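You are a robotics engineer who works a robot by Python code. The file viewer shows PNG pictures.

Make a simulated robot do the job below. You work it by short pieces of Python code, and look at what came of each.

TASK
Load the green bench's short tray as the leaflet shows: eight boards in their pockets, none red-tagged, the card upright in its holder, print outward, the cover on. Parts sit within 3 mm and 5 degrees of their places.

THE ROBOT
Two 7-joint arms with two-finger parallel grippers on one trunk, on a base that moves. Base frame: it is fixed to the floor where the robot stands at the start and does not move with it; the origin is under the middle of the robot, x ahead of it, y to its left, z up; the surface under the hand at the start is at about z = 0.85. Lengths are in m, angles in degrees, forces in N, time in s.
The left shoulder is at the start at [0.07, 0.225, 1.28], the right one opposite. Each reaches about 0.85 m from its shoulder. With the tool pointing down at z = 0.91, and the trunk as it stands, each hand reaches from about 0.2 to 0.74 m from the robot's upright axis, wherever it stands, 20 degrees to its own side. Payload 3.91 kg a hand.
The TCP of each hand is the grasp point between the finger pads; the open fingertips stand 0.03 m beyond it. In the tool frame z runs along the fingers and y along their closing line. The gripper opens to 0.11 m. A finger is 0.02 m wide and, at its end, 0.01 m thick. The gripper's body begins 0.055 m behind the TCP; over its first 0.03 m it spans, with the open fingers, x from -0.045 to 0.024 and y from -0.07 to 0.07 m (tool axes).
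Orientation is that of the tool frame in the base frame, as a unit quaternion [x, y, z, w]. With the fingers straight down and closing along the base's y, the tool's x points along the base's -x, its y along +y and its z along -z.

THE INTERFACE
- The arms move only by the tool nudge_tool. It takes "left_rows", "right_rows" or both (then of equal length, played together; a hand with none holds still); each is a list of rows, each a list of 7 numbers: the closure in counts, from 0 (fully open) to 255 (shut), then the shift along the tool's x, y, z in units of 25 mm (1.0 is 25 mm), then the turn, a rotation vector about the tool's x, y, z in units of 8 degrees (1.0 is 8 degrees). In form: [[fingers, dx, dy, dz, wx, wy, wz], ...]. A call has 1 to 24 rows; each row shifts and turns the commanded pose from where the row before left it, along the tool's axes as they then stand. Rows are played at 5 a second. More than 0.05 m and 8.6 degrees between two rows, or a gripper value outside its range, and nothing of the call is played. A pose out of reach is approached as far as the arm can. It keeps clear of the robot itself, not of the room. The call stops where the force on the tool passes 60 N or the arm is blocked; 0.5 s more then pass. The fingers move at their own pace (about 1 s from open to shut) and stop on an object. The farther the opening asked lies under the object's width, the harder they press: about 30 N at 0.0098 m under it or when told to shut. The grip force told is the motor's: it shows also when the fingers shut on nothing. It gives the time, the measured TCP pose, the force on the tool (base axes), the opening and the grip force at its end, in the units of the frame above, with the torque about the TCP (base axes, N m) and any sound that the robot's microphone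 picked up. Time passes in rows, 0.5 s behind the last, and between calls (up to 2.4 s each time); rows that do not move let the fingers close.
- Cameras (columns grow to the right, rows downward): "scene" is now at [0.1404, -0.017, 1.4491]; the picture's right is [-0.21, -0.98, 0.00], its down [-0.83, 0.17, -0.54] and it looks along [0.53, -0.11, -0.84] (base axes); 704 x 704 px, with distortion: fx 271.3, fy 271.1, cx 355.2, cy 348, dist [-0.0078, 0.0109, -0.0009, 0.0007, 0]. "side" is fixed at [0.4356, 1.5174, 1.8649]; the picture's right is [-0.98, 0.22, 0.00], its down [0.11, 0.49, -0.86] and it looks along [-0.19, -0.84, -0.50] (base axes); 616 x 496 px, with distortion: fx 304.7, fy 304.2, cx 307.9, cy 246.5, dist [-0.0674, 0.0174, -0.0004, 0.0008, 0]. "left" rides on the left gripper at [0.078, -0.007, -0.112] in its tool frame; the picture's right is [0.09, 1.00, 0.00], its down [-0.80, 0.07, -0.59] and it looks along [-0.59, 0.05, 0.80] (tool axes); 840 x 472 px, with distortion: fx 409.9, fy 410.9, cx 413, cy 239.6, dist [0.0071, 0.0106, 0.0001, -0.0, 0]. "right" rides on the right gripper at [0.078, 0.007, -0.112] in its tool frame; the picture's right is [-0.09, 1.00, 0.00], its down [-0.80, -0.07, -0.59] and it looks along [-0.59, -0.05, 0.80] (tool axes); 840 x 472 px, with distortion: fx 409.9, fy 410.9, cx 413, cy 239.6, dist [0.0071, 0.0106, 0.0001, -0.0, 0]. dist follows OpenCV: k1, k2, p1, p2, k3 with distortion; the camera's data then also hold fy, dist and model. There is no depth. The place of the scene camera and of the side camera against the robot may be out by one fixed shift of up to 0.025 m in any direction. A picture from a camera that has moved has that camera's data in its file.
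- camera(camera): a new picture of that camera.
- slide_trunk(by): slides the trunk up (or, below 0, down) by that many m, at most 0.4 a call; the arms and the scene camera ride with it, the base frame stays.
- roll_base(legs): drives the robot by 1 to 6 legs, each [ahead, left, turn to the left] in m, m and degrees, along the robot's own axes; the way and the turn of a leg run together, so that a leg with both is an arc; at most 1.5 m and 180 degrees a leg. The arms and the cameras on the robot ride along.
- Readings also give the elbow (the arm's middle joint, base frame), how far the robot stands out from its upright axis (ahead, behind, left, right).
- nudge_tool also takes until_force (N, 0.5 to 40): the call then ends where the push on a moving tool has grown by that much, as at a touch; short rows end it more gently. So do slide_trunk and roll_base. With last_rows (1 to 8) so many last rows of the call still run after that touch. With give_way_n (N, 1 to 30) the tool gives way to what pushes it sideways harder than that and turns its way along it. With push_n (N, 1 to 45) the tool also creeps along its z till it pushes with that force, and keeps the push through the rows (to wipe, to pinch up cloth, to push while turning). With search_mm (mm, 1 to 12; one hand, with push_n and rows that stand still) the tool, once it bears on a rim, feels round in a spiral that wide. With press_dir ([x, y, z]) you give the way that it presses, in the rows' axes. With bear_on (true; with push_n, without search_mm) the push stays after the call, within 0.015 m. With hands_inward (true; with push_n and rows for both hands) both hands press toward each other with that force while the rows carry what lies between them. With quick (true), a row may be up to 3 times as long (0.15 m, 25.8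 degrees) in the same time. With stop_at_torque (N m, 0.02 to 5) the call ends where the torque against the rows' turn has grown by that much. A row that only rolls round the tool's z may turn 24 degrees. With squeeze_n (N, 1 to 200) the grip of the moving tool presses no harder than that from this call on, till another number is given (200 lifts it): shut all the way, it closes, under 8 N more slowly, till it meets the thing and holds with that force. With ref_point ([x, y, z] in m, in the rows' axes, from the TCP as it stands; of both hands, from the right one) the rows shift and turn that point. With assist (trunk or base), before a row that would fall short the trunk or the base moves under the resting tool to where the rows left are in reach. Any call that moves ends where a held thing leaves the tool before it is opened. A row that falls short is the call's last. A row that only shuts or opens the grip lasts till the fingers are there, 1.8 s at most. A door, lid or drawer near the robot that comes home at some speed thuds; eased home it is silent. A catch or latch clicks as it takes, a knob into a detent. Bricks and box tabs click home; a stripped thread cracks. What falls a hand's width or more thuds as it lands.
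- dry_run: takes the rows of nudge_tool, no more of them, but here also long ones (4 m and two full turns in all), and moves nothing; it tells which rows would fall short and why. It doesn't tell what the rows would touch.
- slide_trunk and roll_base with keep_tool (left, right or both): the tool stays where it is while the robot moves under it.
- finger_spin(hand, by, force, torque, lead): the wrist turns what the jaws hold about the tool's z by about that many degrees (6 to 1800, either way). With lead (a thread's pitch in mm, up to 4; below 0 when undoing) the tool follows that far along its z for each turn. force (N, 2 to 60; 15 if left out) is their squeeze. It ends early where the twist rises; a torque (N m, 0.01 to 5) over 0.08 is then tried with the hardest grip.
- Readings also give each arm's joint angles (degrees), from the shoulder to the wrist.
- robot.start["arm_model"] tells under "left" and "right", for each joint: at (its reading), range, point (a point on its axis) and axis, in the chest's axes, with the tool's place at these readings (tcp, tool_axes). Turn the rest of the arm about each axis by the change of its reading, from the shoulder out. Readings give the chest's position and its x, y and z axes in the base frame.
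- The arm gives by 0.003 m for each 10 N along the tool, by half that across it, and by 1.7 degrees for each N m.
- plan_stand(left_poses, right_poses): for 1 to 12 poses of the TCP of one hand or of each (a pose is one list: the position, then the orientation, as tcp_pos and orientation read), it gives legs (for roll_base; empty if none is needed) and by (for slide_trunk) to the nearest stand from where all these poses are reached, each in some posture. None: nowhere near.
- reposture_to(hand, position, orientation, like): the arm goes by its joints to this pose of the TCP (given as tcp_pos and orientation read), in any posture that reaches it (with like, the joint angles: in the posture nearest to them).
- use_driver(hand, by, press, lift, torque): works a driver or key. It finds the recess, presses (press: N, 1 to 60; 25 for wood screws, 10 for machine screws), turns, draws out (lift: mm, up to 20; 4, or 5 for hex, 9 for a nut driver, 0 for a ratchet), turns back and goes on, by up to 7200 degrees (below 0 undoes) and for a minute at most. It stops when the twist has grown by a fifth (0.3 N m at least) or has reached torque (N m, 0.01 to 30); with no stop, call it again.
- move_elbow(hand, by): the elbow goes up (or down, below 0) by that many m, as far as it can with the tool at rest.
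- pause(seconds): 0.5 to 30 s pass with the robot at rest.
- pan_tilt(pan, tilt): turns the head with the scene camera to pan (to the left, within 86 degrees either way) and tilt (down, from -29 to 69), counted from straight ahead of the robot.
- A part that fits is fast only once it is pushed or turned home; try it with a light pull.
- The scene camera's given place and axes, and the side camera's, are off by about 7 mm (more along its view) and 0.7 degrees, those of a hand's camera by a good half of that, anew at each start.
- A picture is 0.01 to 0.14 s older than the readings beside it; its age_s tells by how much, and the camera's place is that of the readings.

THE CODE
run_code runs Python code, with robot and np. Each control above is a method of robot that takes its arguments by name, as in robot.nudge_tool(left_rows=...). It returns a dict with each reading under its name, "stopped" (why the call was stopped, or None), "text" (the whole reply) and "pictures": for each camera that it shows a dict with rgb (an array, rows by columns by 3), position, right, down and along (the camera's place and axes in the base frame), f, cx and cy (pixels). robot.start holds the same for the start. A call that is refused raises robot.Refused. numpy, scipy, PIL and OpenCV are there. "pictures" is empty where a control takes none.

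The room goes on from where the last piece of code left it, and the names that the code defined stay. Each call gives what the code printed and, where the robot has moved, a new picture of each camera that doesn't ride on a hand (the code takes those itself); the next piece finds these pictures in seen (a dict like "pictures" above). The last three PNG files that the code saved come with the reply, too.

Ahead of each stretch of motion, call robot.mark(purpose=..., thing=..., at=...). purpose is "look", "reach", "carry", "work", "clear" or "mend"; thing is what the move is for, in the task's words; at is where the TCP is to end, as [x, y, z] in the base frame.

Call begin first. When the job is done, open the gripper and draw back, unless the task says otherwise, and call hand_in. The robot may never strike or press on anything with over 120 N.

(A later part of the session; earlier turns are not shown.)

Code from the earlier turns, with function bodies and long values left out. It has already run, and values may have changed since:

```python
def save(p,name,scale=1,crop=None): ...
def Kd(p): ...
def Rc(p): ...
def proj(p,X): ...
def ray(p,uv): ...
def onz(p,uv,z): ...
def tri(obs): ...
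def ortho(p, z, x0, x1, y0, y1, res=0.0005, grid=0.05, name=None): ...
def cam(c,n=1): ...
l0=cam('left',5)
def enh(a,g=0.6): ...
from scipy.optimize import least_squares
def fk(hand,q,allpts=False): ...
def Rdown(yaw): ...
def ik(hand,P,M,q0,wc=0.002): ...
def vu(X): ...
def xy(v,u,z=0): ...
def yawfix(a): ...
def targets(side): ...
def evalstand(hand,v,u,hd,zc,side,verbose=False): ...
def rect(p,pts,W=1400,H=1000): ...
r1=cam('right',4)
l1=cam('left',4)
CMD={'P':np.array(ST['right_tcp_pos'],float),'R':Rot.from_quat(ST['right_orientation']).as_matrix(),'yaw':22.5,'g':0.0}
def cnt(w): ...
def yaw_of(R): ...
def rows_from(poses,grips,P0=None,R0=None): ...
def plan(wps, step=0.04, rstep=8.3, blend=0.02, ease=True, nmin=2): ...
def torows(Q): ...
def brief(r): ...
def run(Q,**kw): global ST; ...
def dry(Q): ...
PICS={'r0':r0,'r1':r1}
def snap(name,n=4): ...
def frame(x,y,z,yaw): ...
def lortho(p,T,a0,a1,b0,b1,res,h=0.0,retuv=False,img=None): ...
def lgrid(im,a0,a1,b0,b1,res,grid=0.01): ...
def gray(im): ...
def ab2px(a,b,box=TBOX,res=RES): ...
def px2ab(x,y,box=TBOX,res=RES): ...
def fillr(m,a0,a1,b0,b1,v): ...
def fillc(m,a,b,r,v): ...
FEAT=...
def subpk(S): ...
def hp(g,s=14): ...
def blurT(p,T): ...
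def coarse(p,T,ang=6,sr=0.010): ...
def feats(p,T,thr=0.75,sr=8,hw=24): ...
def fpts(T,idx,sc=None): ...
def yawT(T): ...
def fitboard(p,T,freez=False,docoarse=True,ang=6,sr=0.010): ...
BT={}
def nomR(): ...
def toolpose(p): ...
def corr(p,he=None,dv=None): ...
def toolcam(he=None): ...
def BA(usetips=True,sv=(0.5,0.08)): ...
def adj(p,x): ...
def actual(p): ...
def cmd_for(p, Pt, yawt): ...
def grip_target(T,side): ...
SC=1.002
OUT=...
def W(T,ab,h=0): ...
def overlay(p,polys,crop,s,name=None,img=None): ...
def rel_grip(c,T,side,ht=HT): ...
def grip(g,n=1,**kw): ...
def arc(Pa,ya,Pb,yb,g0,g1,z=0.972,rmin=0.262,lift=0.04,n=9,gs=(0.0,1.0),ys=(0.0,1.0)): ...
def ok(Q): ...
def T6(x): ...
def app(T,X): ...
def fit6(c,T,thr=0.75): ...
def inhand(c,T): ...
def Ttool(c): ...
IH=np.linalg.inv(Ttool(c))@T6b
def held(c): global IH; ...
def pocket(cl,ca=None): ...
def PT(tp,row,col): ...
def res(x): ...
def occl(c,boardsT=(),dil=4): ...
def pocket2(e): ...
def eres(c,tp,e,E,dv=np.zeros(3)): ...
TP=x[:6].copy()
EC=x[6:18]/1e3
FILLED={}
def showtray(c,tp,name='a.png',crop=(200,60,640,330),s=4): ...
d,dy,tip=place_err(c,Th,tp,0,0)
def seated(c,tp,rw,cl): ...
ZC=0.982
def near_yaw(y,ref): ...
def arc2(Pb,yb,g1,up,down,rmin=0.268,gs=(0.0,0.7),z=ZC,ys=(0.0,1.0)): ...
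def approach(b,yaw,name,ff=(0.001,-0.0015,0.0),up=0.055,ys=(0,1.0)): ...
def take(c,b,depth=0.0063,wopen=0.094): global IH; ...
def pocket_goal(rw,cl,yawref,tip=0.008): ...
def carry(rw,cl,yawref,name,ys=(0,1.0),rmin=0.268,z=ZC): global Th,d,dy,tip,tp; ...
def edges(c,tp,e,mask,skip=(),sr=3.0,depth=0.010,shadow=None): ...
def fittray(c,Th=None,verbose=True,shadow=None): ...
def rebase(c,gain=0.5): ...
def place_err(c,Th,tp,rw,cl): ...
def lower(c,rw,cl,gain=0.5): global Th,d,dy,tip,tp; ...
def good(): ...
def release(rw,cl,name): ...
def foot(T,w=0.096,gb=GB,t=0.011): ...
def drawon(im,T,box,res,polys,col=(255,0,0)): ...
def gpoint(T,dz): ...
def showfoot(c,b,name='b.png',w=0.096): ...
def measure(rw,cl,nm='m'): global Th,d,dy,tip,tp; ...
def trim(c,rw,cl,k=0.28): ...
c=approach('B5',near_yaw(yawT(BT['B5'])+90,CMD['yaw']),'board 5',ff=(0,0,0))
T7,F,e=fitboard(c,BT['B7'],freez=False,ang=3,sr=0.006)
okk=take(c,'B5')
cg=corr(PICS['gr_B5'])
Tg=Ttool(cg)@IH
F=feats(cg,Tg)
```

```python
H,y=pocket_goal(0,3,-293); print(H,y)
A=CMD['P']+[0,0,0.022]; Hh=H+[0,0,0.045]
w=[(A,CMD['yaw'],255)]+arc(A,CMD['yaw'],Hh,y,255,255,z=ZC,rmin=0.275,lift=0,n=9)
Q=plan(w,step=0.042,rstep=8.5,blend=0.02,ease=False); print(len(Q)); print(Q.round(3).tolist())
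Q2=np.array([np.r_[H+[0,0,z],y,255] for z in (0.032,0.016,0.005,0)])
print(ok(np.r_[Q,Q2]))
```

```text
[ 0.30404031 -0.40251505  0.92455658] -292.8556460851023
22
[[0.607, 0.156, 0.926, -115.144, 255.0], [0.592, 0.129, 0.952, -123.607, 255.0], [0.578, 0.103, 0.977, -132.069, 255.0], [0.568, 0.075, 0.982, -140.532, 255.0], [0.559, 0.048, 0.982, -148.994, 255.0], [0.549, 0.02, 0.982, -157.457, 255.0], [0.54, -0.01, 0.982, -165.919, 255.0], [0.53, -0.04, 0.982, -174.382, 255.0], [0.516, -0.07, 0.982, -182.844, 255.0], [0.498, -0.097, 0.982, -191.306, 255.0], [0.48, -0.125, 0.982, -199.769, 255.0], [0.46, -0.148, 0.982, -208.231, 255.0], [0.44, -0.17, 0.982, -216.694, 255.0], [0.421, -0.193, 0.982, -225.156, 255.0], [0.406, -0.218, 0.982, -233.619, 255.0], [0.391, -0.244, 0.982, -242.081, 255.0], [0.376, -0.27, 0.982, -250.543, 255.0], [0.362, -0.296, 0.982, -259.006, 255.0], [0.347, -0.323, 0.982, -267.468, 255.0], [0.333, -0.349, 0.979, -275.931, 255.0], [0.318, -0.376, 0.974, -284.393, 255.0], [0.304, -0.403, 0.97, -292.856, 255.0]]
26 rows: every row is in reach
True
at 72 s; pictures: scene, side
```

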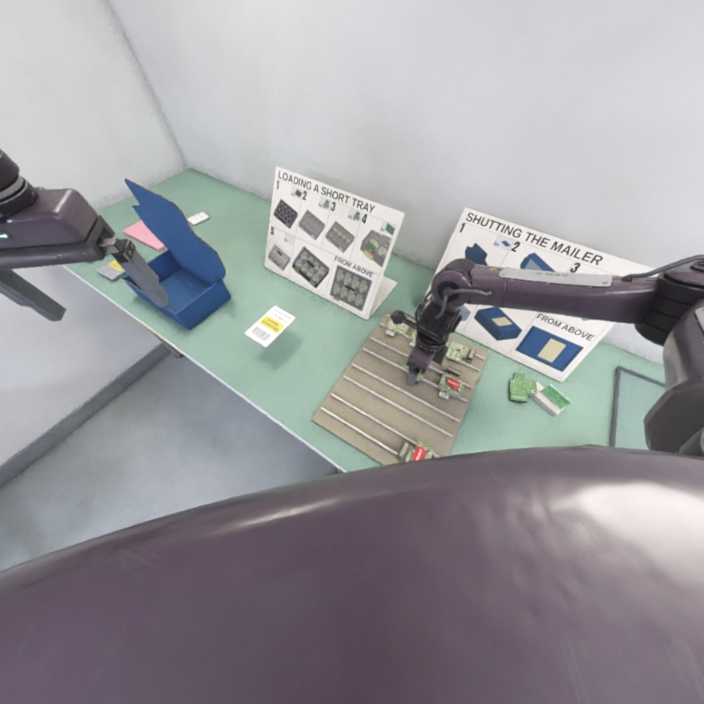

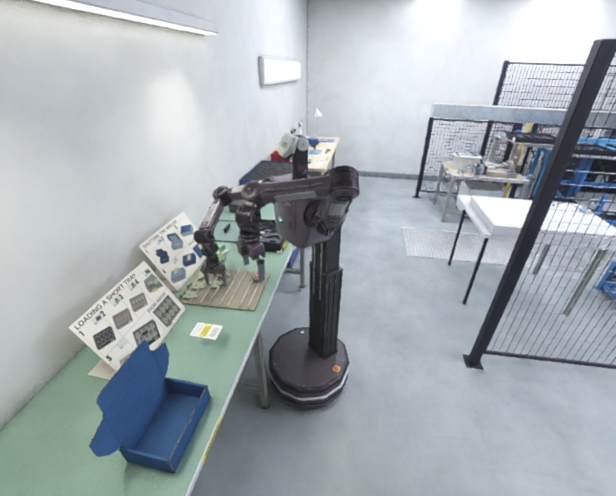

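```python
Q0=np.array([np.r_[CMD['P']+[0,0,z],CMD['yaw'],255] for z in (0.007,0.020)]); Q[0,2]+=0.004
robot.mark(purpose='carry',thing='board 5',at=[float(H[0]),float(H[1]),0.918])
r=run(np.r_[Q0,Q])
if not r['stopped']:
    c=corr(snap('x',1)); print((c['P']-Hh).round(4)); rebase(c,0.3)
    Q2=np.array([np.r_[H+[0,0,z],y,255] for z in (0.032,0.016,0.005,0)])
    r=run(Q2)
    c=corr(snap('ca_03',4)); Th=held(c); tp=fittray(c,Th); d,dy,tip=place_err(c,Th,tp,0,3); showtray(c,tp,'c.png')
```

```text
t 77.0 stop None tcp [0.3014, -0.4041, 0.9671] q [-0.551, 0.834, 0.0, 0.001] F [-1.4, 0.2, -0.5] w 0.0873 gf 10.2 J [62.4, 138.5, -119.7, 88.3, -41.4, 21.6, -0.8]
    ["right joints allow a turn about the tool's z of: [190.0, -220.0]"]
[-0.0013 -0.0017 -0.0033]
t 78.8 stop None tcp [0.302, -0.4014, 0.9247] q [-0.553, 0.833, 0.0, 0.0] F [0.8, 0.2, -0.7] w 0.0873 gf 10.0 J [68.1, 134.4, -127.0, 84.6, -37.7, 19.4, -0.4]
    ["right joints allow a turn about the tool's z of: [190.0, -220.0]"]
in hand mm [ 0.04 -0.36 23.67] yaw-rel -89.9 pitch,roll [0.02 0.13]
   n 19 rms 0.36
tray [ 422.53 -215.14  884.19  -22.78] n 56 rms px 0.54 sd [1.17 2.77 0.07 0.04]
need a,b mm [1.18 0.87] yaw -0.12 tips over insert 8.3 board over 14.6
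at 79 s; pictures: scene, side, c.png
```

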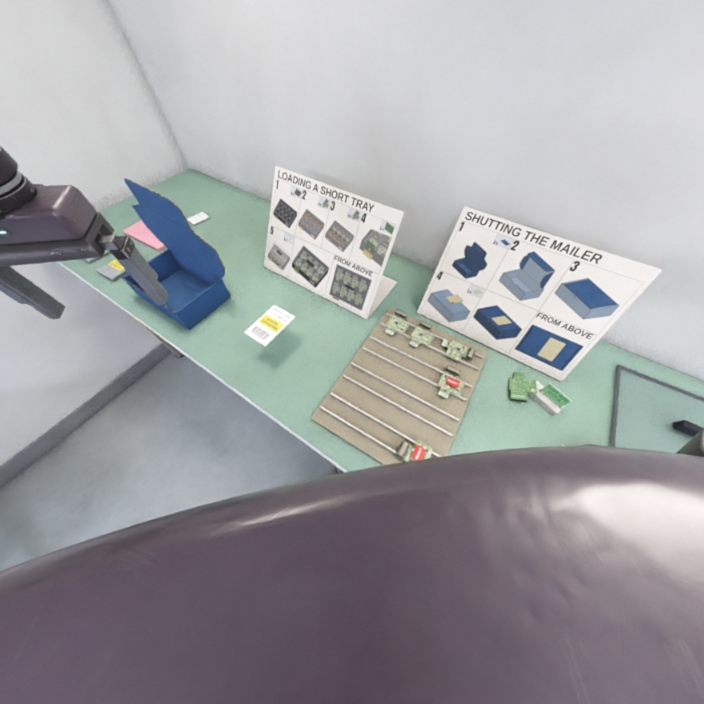

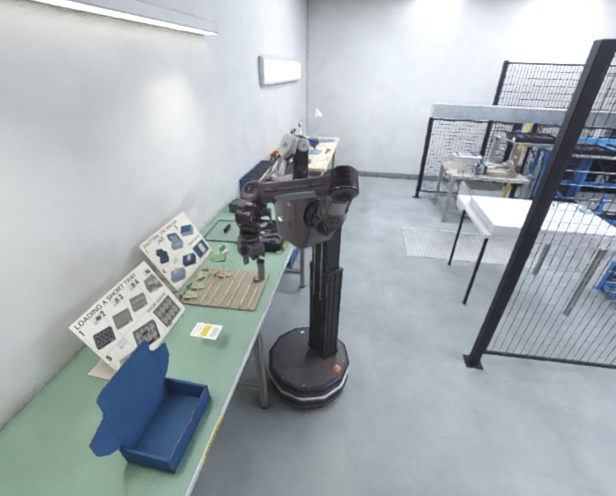

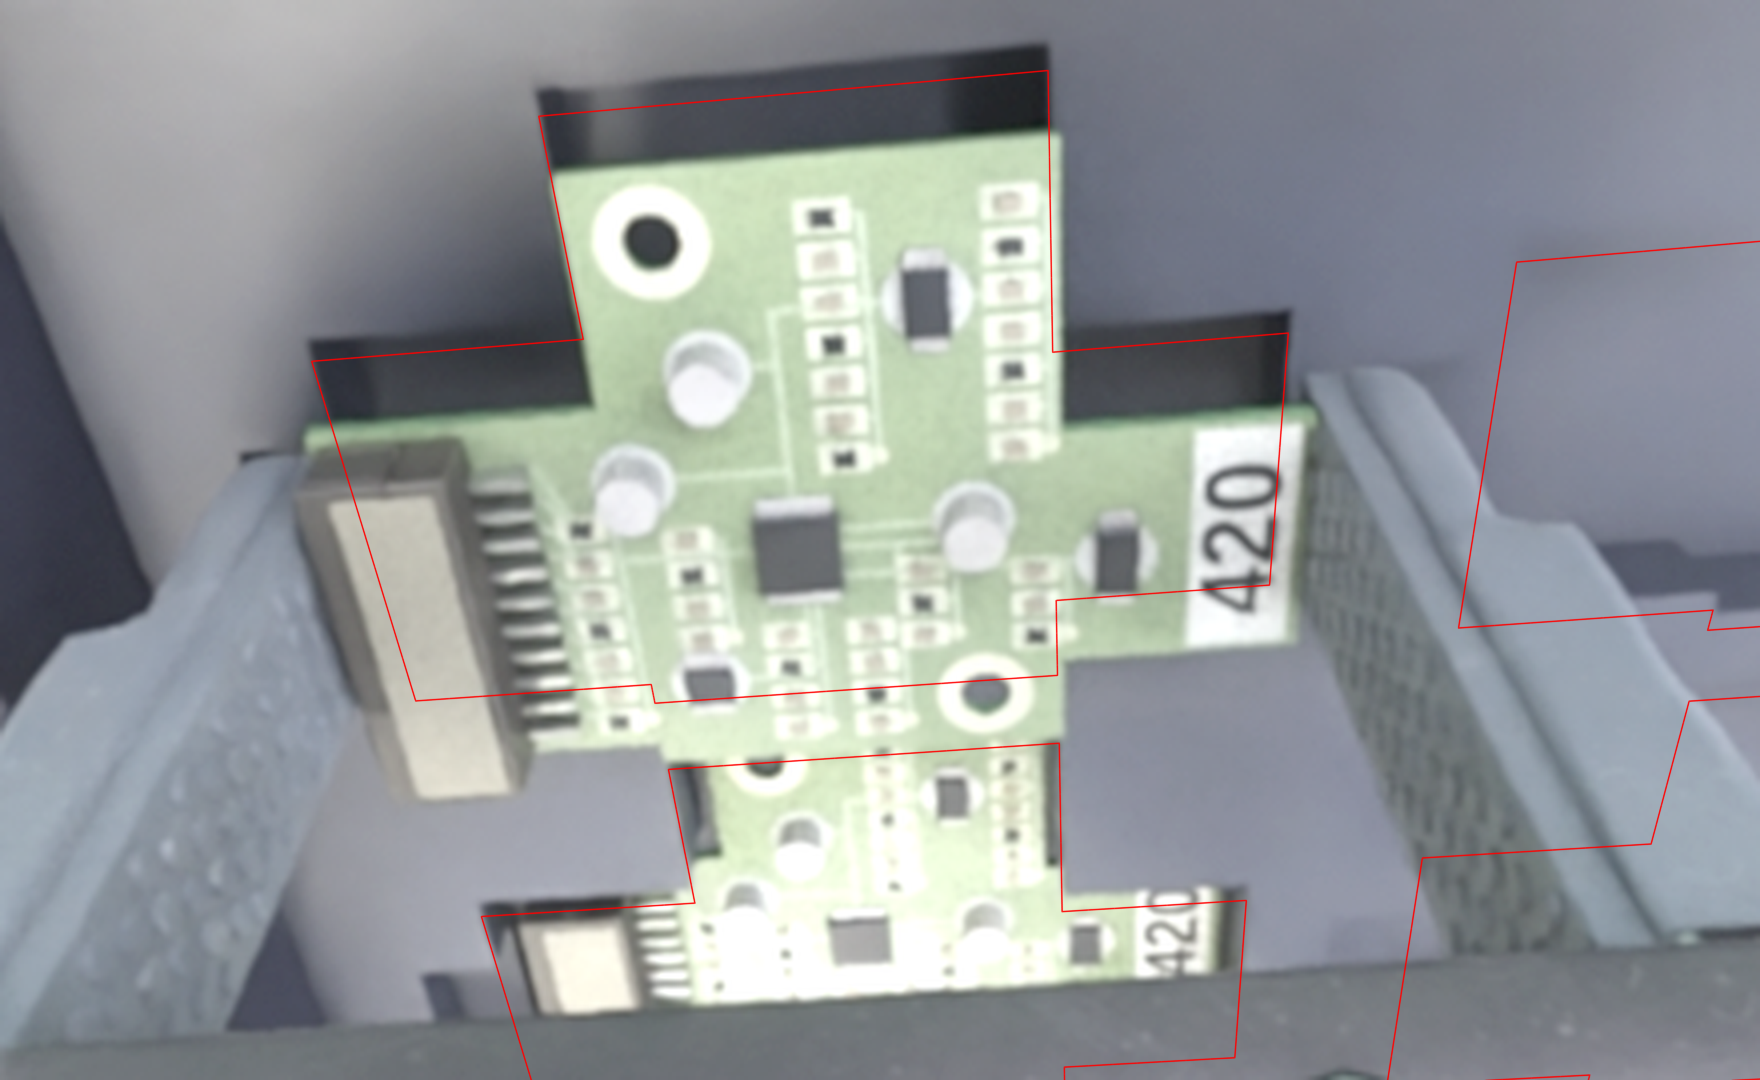

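```python
def fittray(c,Th=None,verbose=True,shadow=None):
    m=occl(c,[Th] if Th is not None else []); best=None; Rp=PT(TP,0,0)[:3,:3]
    for da in (0,-2.2,2.2):
        for db in (0,-2,2,-4,4):
            t=TP.copy(); t[:2]+=(Rp@[da,db,0])[:2]; E=edges(c,t,EC,m,skip=FILLED.keys(),sr=4,shadow=shadow)
            if best is None or len(E)>best[0]: best=(len(E),t,E)
    tp=best[1]; E=best[2]
    for it in range(3):
        if it: E=edges(c,tp,EC,m,skip=FILLED.keys(),sr=3,shadow=shadow)
        s=least_squares(lambda x:np.r_[eres(c,np.r_[x,TP[4:6]],EC,E)/0.4,(x[2]-TP[2])/1.5,(x[3]-TP[3])/0.3,(x[:2]-TP[:2])/4],tp[:4],loss='soft_l1'); tp[:4]=s.x
    sd=np.sqrt(np.diag(np.linalg.inv(s.jac.T@s.jac))); global FITSD; FITSD=sd
    if verbose: print('tray',tp[:4].round(2),'n',len(E),'rms px',round(0.4*np.sqrt(np.mean(s.fun**2)),2),'sd',sd.round(2))
    return tp
tp=fittray(c,Th,shadow=(0,3)); d,dy,tip=place_err(c,Th,tp,0,3); showtray(c,tp,'c.png',(100,0,840,330),2)
showtray(c,tp,'a.png')
```

```text
tray [ 421.61 -217.04  884.14  -22.76] n 129 rms px 0.42 sd [0.06 0.06 0.05 0.02]
need a,b mm [ 1.14 -1.25] yaw -0.1 tips over insert 8.4 board over 14.7
at 79 s; pictures: c.png, a.png
```

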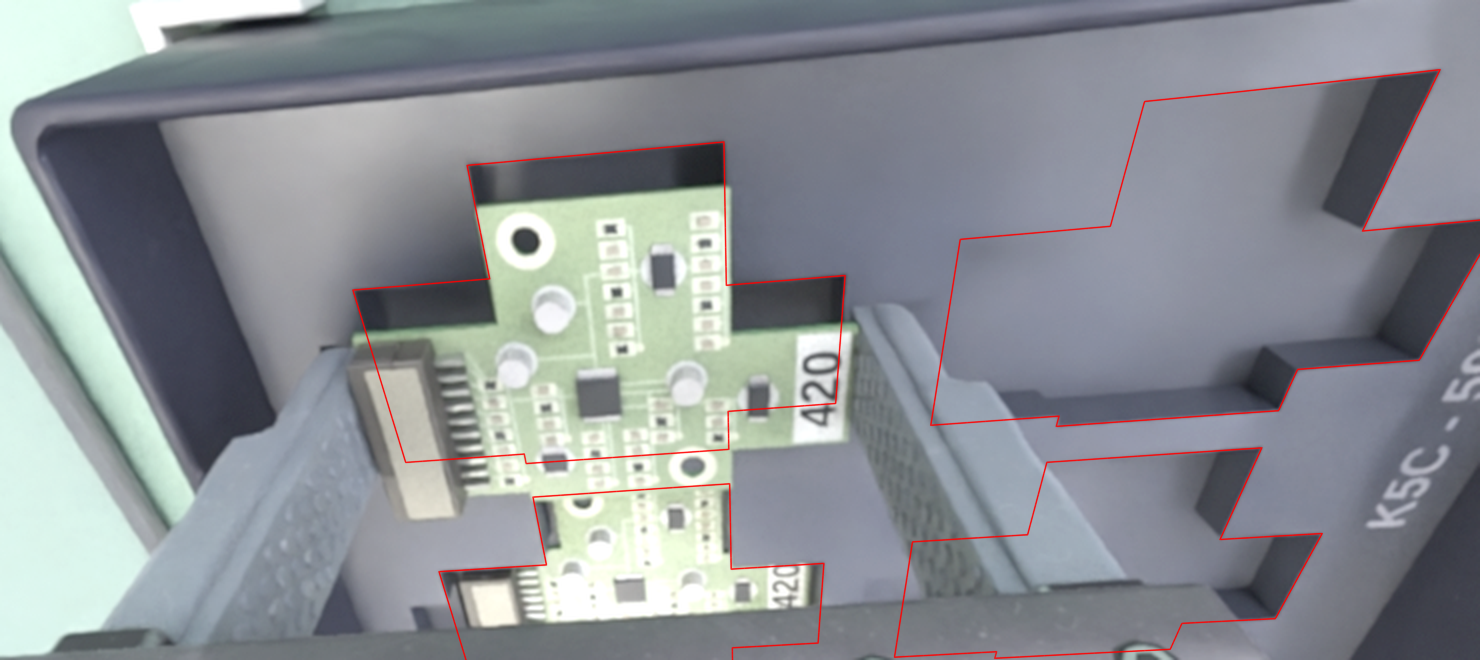

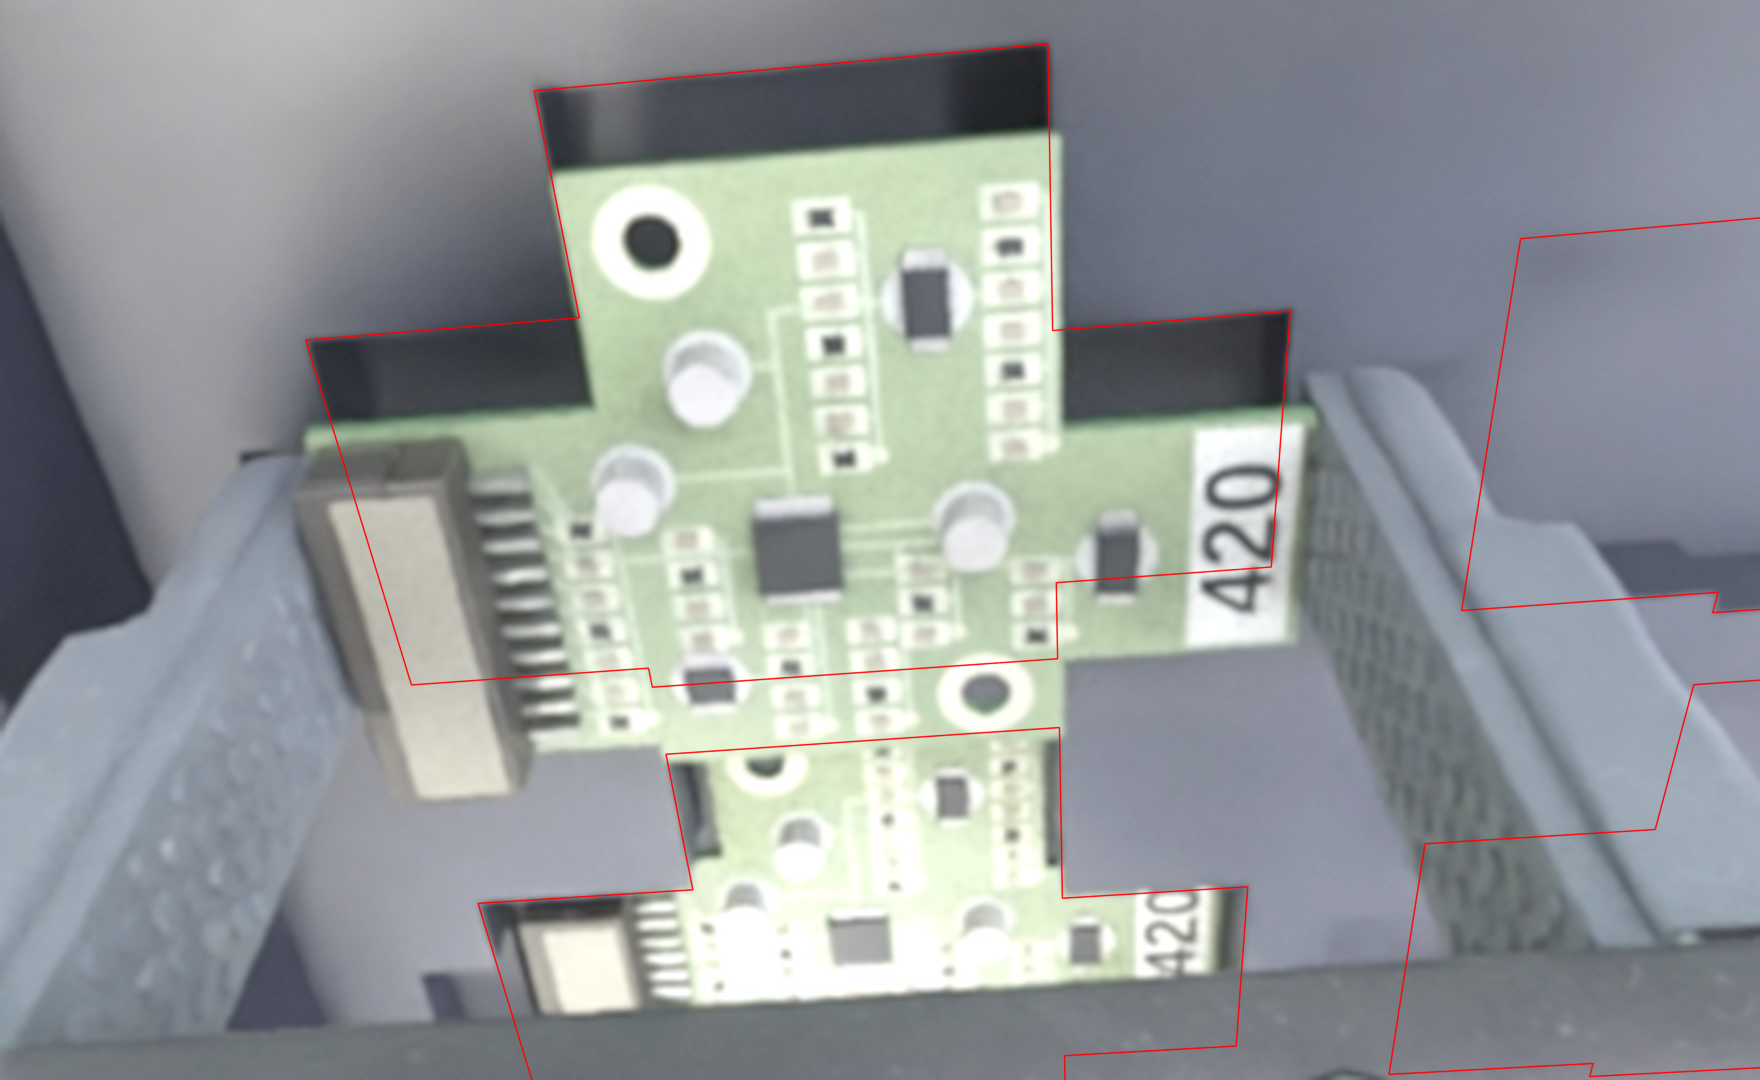

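```python
def good(): return np.abs(PT(tp,0,0)[:3,:3].T@d)[:2].max()+abs(np.radians(dy))*0.04<0.00098 and tip<0.004 and FITSD[:2].max()<0.3
d=d*0.8
c=lower(c,0,3,0.0)
if good(): c=release(0,3,'board 5')
```

```text
t 79.9 stop None tcp [0.3036, -0.4034, 0.9202] q [-0.553, 0.833, 0.0, 0.0] F [0.7, 0.1, 0.0] w 0.0873 gf 10.8 J [69.0, 133.8, -128.1, 83.8, -37.3, 19.3, -0.4]
    ["right joints allow a turn about the tool's z of: [190.0, -220.0]"]
in hand mm [ 0.04 -0.35 23.66] yaw-rel -89.91 pitch,roll [-0.04  0.08]
   n 19 rms 0.35
tray [ 421.81 -216.92  886.02  -22.77] n 121 rms px 0.25 sd [0.05 0.05 0.05 0.02]
need a,b mm [ 0.3  -1.12] yaw -0.09 tips over insert 2.8 board over 9.1
at 80 s; pictures: scene, side
```

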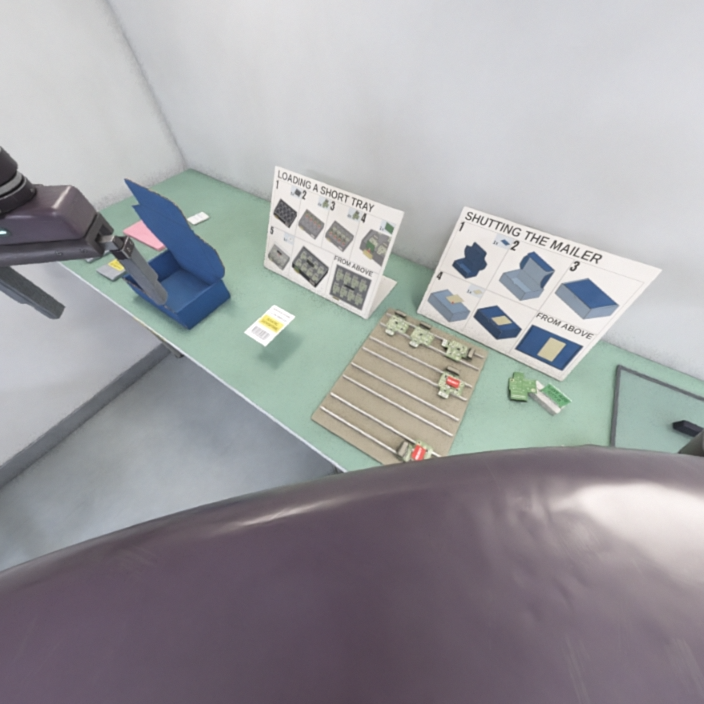

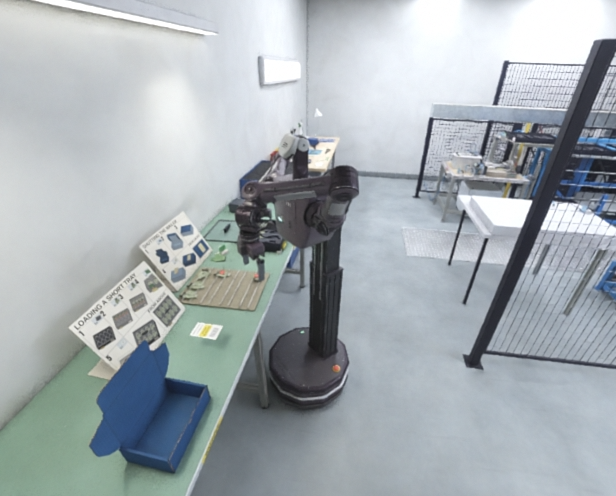

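```python
c=trim(c,0,3,0.8)
if good(): c=release(0,3,'board 5')
```

```text
t 80.2 stop None tcp [0.3037, -0.4026, 0.9209] q [-0.553, 0.833, 0.0, 0.0] F [0.0, 0.7, 0.3] w 0.0873 gf 10.2 J [69.0, 133.7, -128.1, 83.6, -37.3, 19.4, -0.4]
    ["right joints allow a turn about the tool's z of: [190.0, -220.0]"]
in hand mm [ 0.04 -0.35 23.66] yaw-rel -89.91 pitch,roll [-0.12  0.01]
   n 19 rms 0.36
tray [ 423.16 -216.56  884.67  -22.81] n 121 rms px 0.27 sd [0.06 0.06 0.06 0.02]
need a,b mm [-0.24 -0.39] yaw -0.09 tips over insert 3.1 board over 9.5
t 82.0 stop None tcp [0.3041, -0.4026, 0.9209] q [-0.554, 0.833, 0.002, -0.001] F [0.7, -0.3, -0.1] w 0.0935 gf 0.2 J [68.9, 133.4, -128.1, 83.5, -37.6, 19.5, -0.2]
    ["right joints allow a turn about the tool's z of: [190.0, -220.0]"]
tray [ 422.86 -216.8   885.56  -22.93] n 117 rms px 0.19 sd [0.06 0.09 0.05 0.02]
seat (0, 3) a,b,z mm [-0.26  0.52 -9.77] yaw,pitch,roll [ 0.11 -0.41  0.05] n 17 0.28
at 82 s; pictures: scene, side, b.png
```

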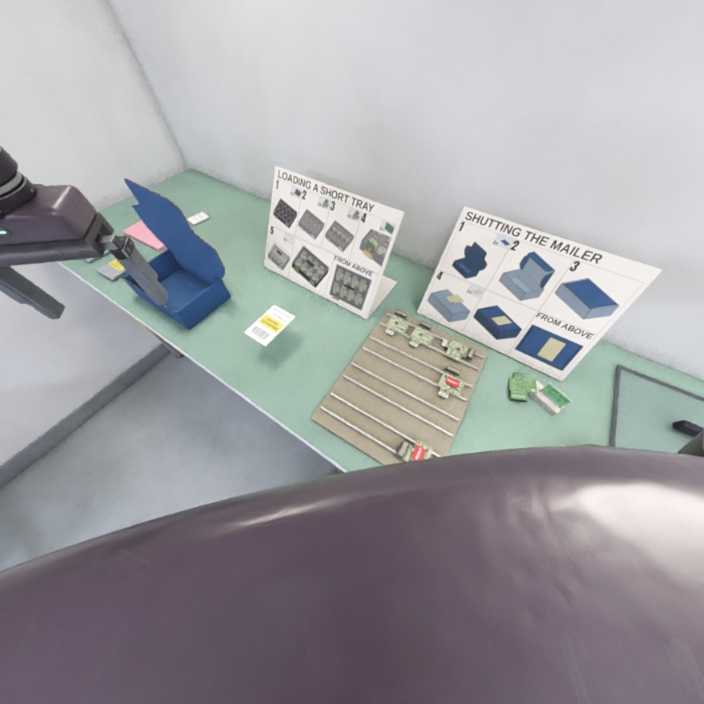

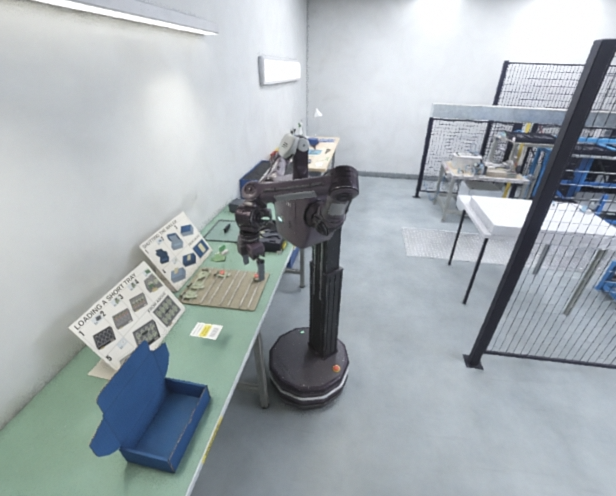

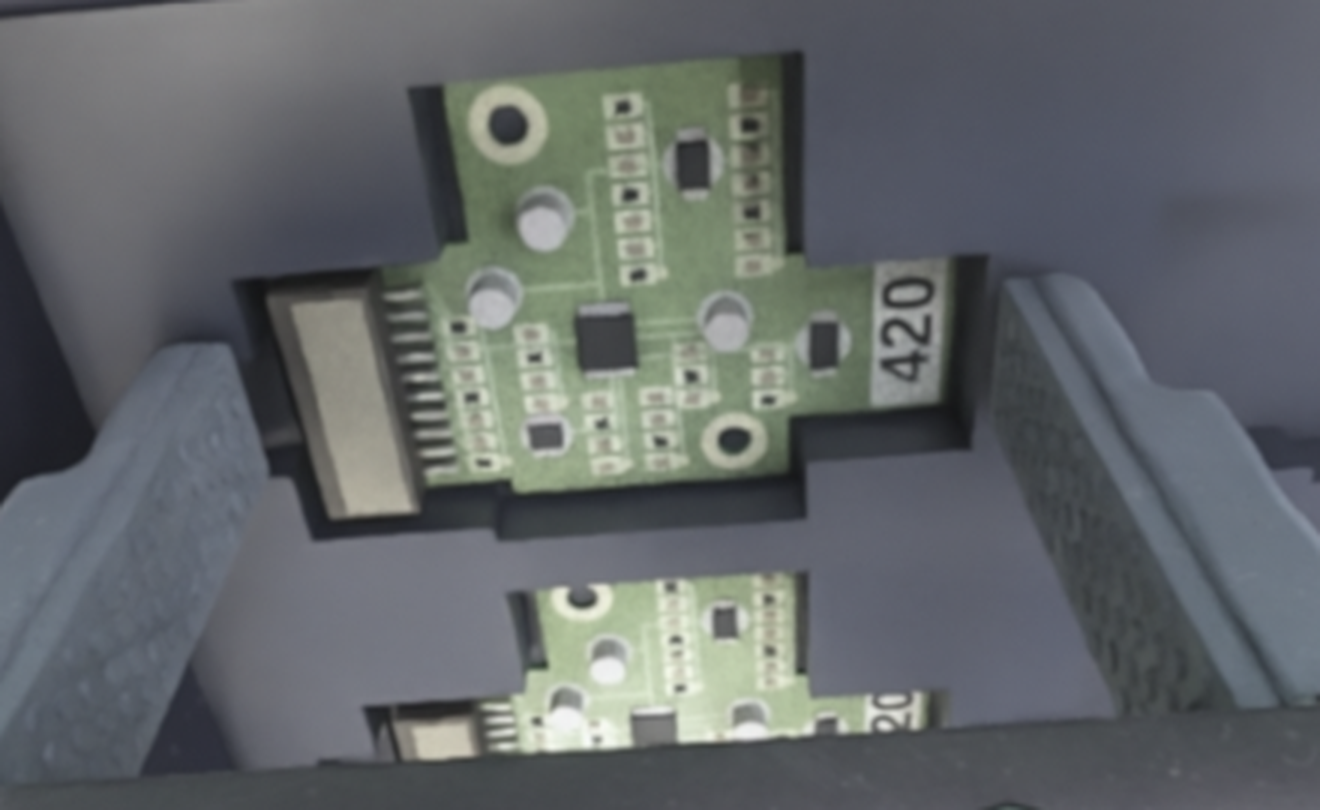

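```python
X,e=tri([(corr(r1),(360,275.5)),(l1,(105,160)),(l0,(454.5,284))]); print('leaflet corner',X.round(3),vu(X),e)
CURB='B6'; print(vu(gpoint(BT['B6'],0)))
if vu(X)[1]-vu(gpoint(BT['B6'],0))[1]>0.075:
    c=approach('B6',near_yaw(yawT(BT['B6'])+90,CMD['yaw']),'board 6',ff=(0,0,0))
    if c: showfoot(c,'B6')
```

```text
leaflet corner [0.75  0.329 0.862] [0.582 0.576] [array([-0.2,  1.1]), array([ 0.6, -1. ]), array([-0.1, -0. ])]
[0.612 0.492]
23 rows: every row is in reach
t 87.6 stop None tcp [0.7485, 0.2391, 0.9141] q [-0.577, 0.817, -0.001, 0.002] F [0.7, 0.0, -0.2] w 0.096 gf 0.2 J [83.4, 30.2, -109.3, 63.3, -66.9, 4.6, 77.1]
    ["right joints allow a turn about the tool's z of: [110.0, -270.0]"]
B6 [0.7831 0.2295 0.8659] -19.46 9 0.25 off [ 0.1 -1.6 -3.5] yaw off 0.06
at 88 s; pictures: scene, side, a.png, b.png
```

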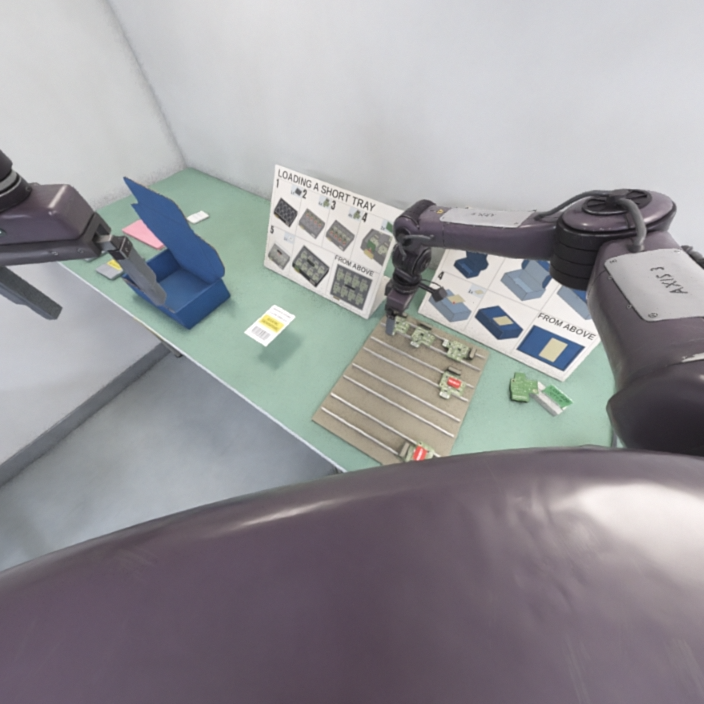

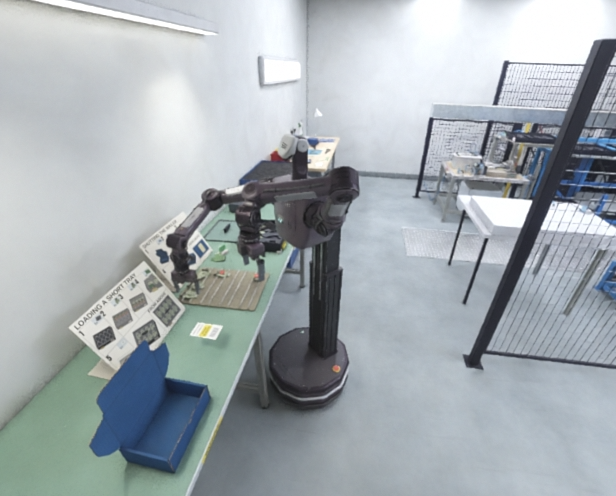

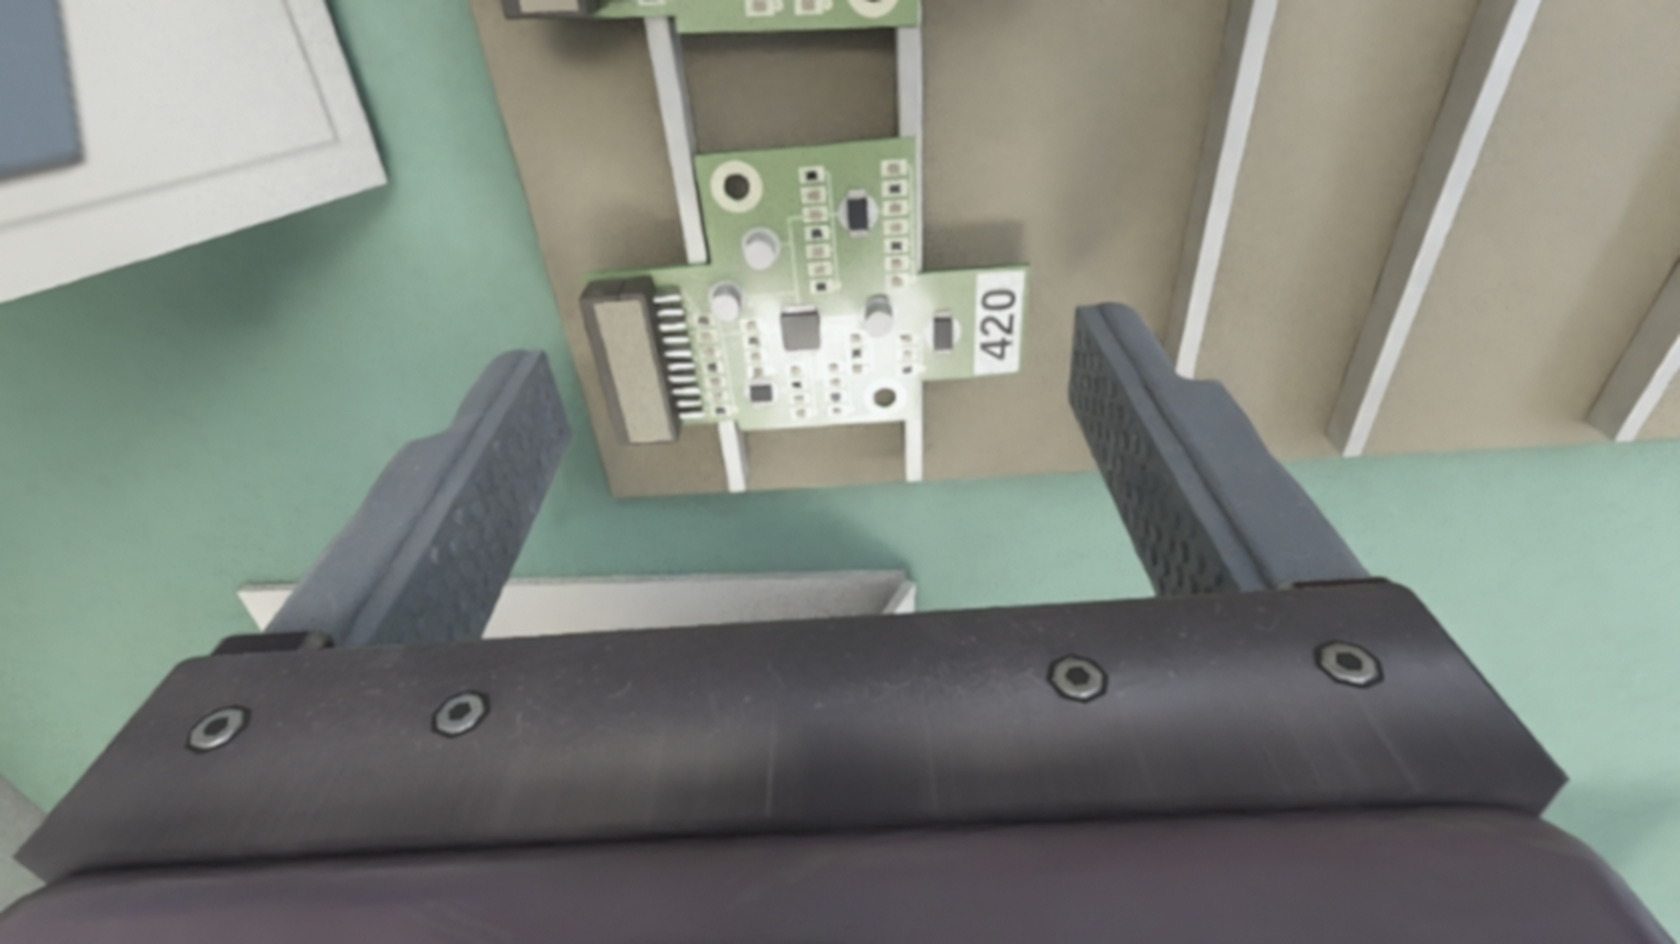

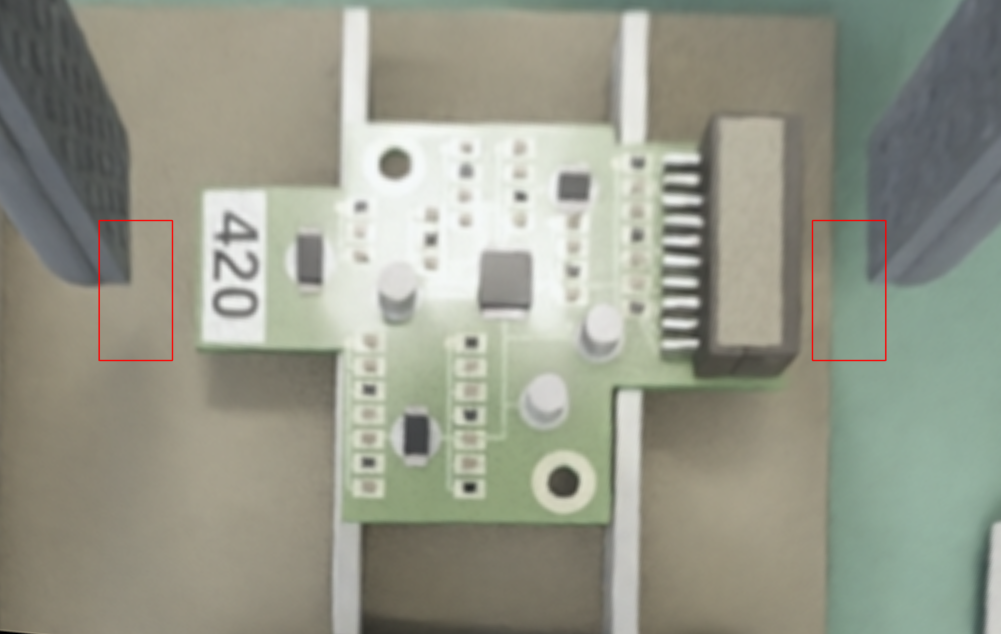

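```python
def carry(rw,cl,yawref,name,ys=(0,1.0),rmin=0.268,z=ZC,down=0.045):
    global Th,tp,d,dy,tip
    H,y=pocket_goal(rw,cl,yawref)
    w=arc2(H,y,255,0.03,down,ys=ys,rmin=rmin,z=z)
    for st in (0.034,0.037,0.04,0.043,0.046):
        Q=plan(w,step=st,blend=0.024); Q=np.r_[Q[:-1],[(Q[-2]*0.35+Q[-1]*0.65)],Q[-1:]]
        if len(Q)<=24: break
    if not ok(Q): return None
    robot.mark(purpose='carry',thing=name,at=[float(H[0]),float(H[1]),0.918])
    r=run(Q)
    if r['stopped']: return None
    c=measure(rw,cl,'ca_%d%d'%(rw,cl)); showtray(c,tp,'c.png'); return c
def lower(c,rw,cl,gain=0.0):
    rebase(c,gain); G=CMD['P']+[d[0],d[1],0]; dz=max(tip-0.002,0)
    Q=np.array([np.r_[CMD['P']*(1-k)+G*k+[0,0,-dz*f],CMD['yaw']+dy*k,255] for k,f in ((0.7,0.4),(1,0.8),(1,1))])
    r=run(Q); return measure(rw,cl,'lo_%d%d'%(rw,cl))
if take(c,'B6'): c=carry(1,3,-293,'board 6')
```

```text
t 89.0 stop None tcp [0.7452, 0.2381, 0.8903] q [-0.577, 0.817, -0.001, 0.0] F [-1.1, 0.3, 0.2] w 0.096 gf 0.0 J [80.7, 29.0, -109.8, 60.6, -64.6, 4.3, 76.0]
    ["right joints allow a turn about the tool's z of: [110.0, -270.0]"]
t 90.0 stop None tcp [0.745, 0.2384, 0.89] q [-0.578, 0.816, 0.0, -0.001] F [-0.4, -0.1, -0.9] w 0.0874 gf 10.0 J [80.6, 28.8, -109.8, 60.3, -64.7, 4.4, 75.9]
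    ["right joints allow a turn about the tool's z of: [110.0, -270.0]"]
in hand mm [-0.7  -0.31 22.88] yaw-rel -89.58 pitch,roll [-0.05  0.03]
   n 11 rms 0.32
24 rows: every row is in reach
t 95.9 stop None tcp [0.1996, -0.3592, 0.9248] q [-0.55, 0.835, 0.0, -0.002] F [-0.7, 0.2, 0.6] w 0.0874 gf 10.0 J [46.2, 129.6, -146.1, 95.9, 2.4, 20.1, 14.6]
    ["right joints allow a turn about the tool's z of: [170.0, -190.0]"]
in hand mm [-0.7  -0.34 22.92] yaw-rel -89.61 pitch,roll [ 0.   -0.13]
   n 19 rms 0.36
tray [ 422.9  -216.5   885.53  -22.84] n 90 rms px 0.2 sd [0.07 0.11 0.07 0.03]
need a,b mm [ 0.09 -2.58] yaw 0.09 tips over insert 7.9 board over 15.0
at 96 s; pictures: scene, side, b.png, c.png
```

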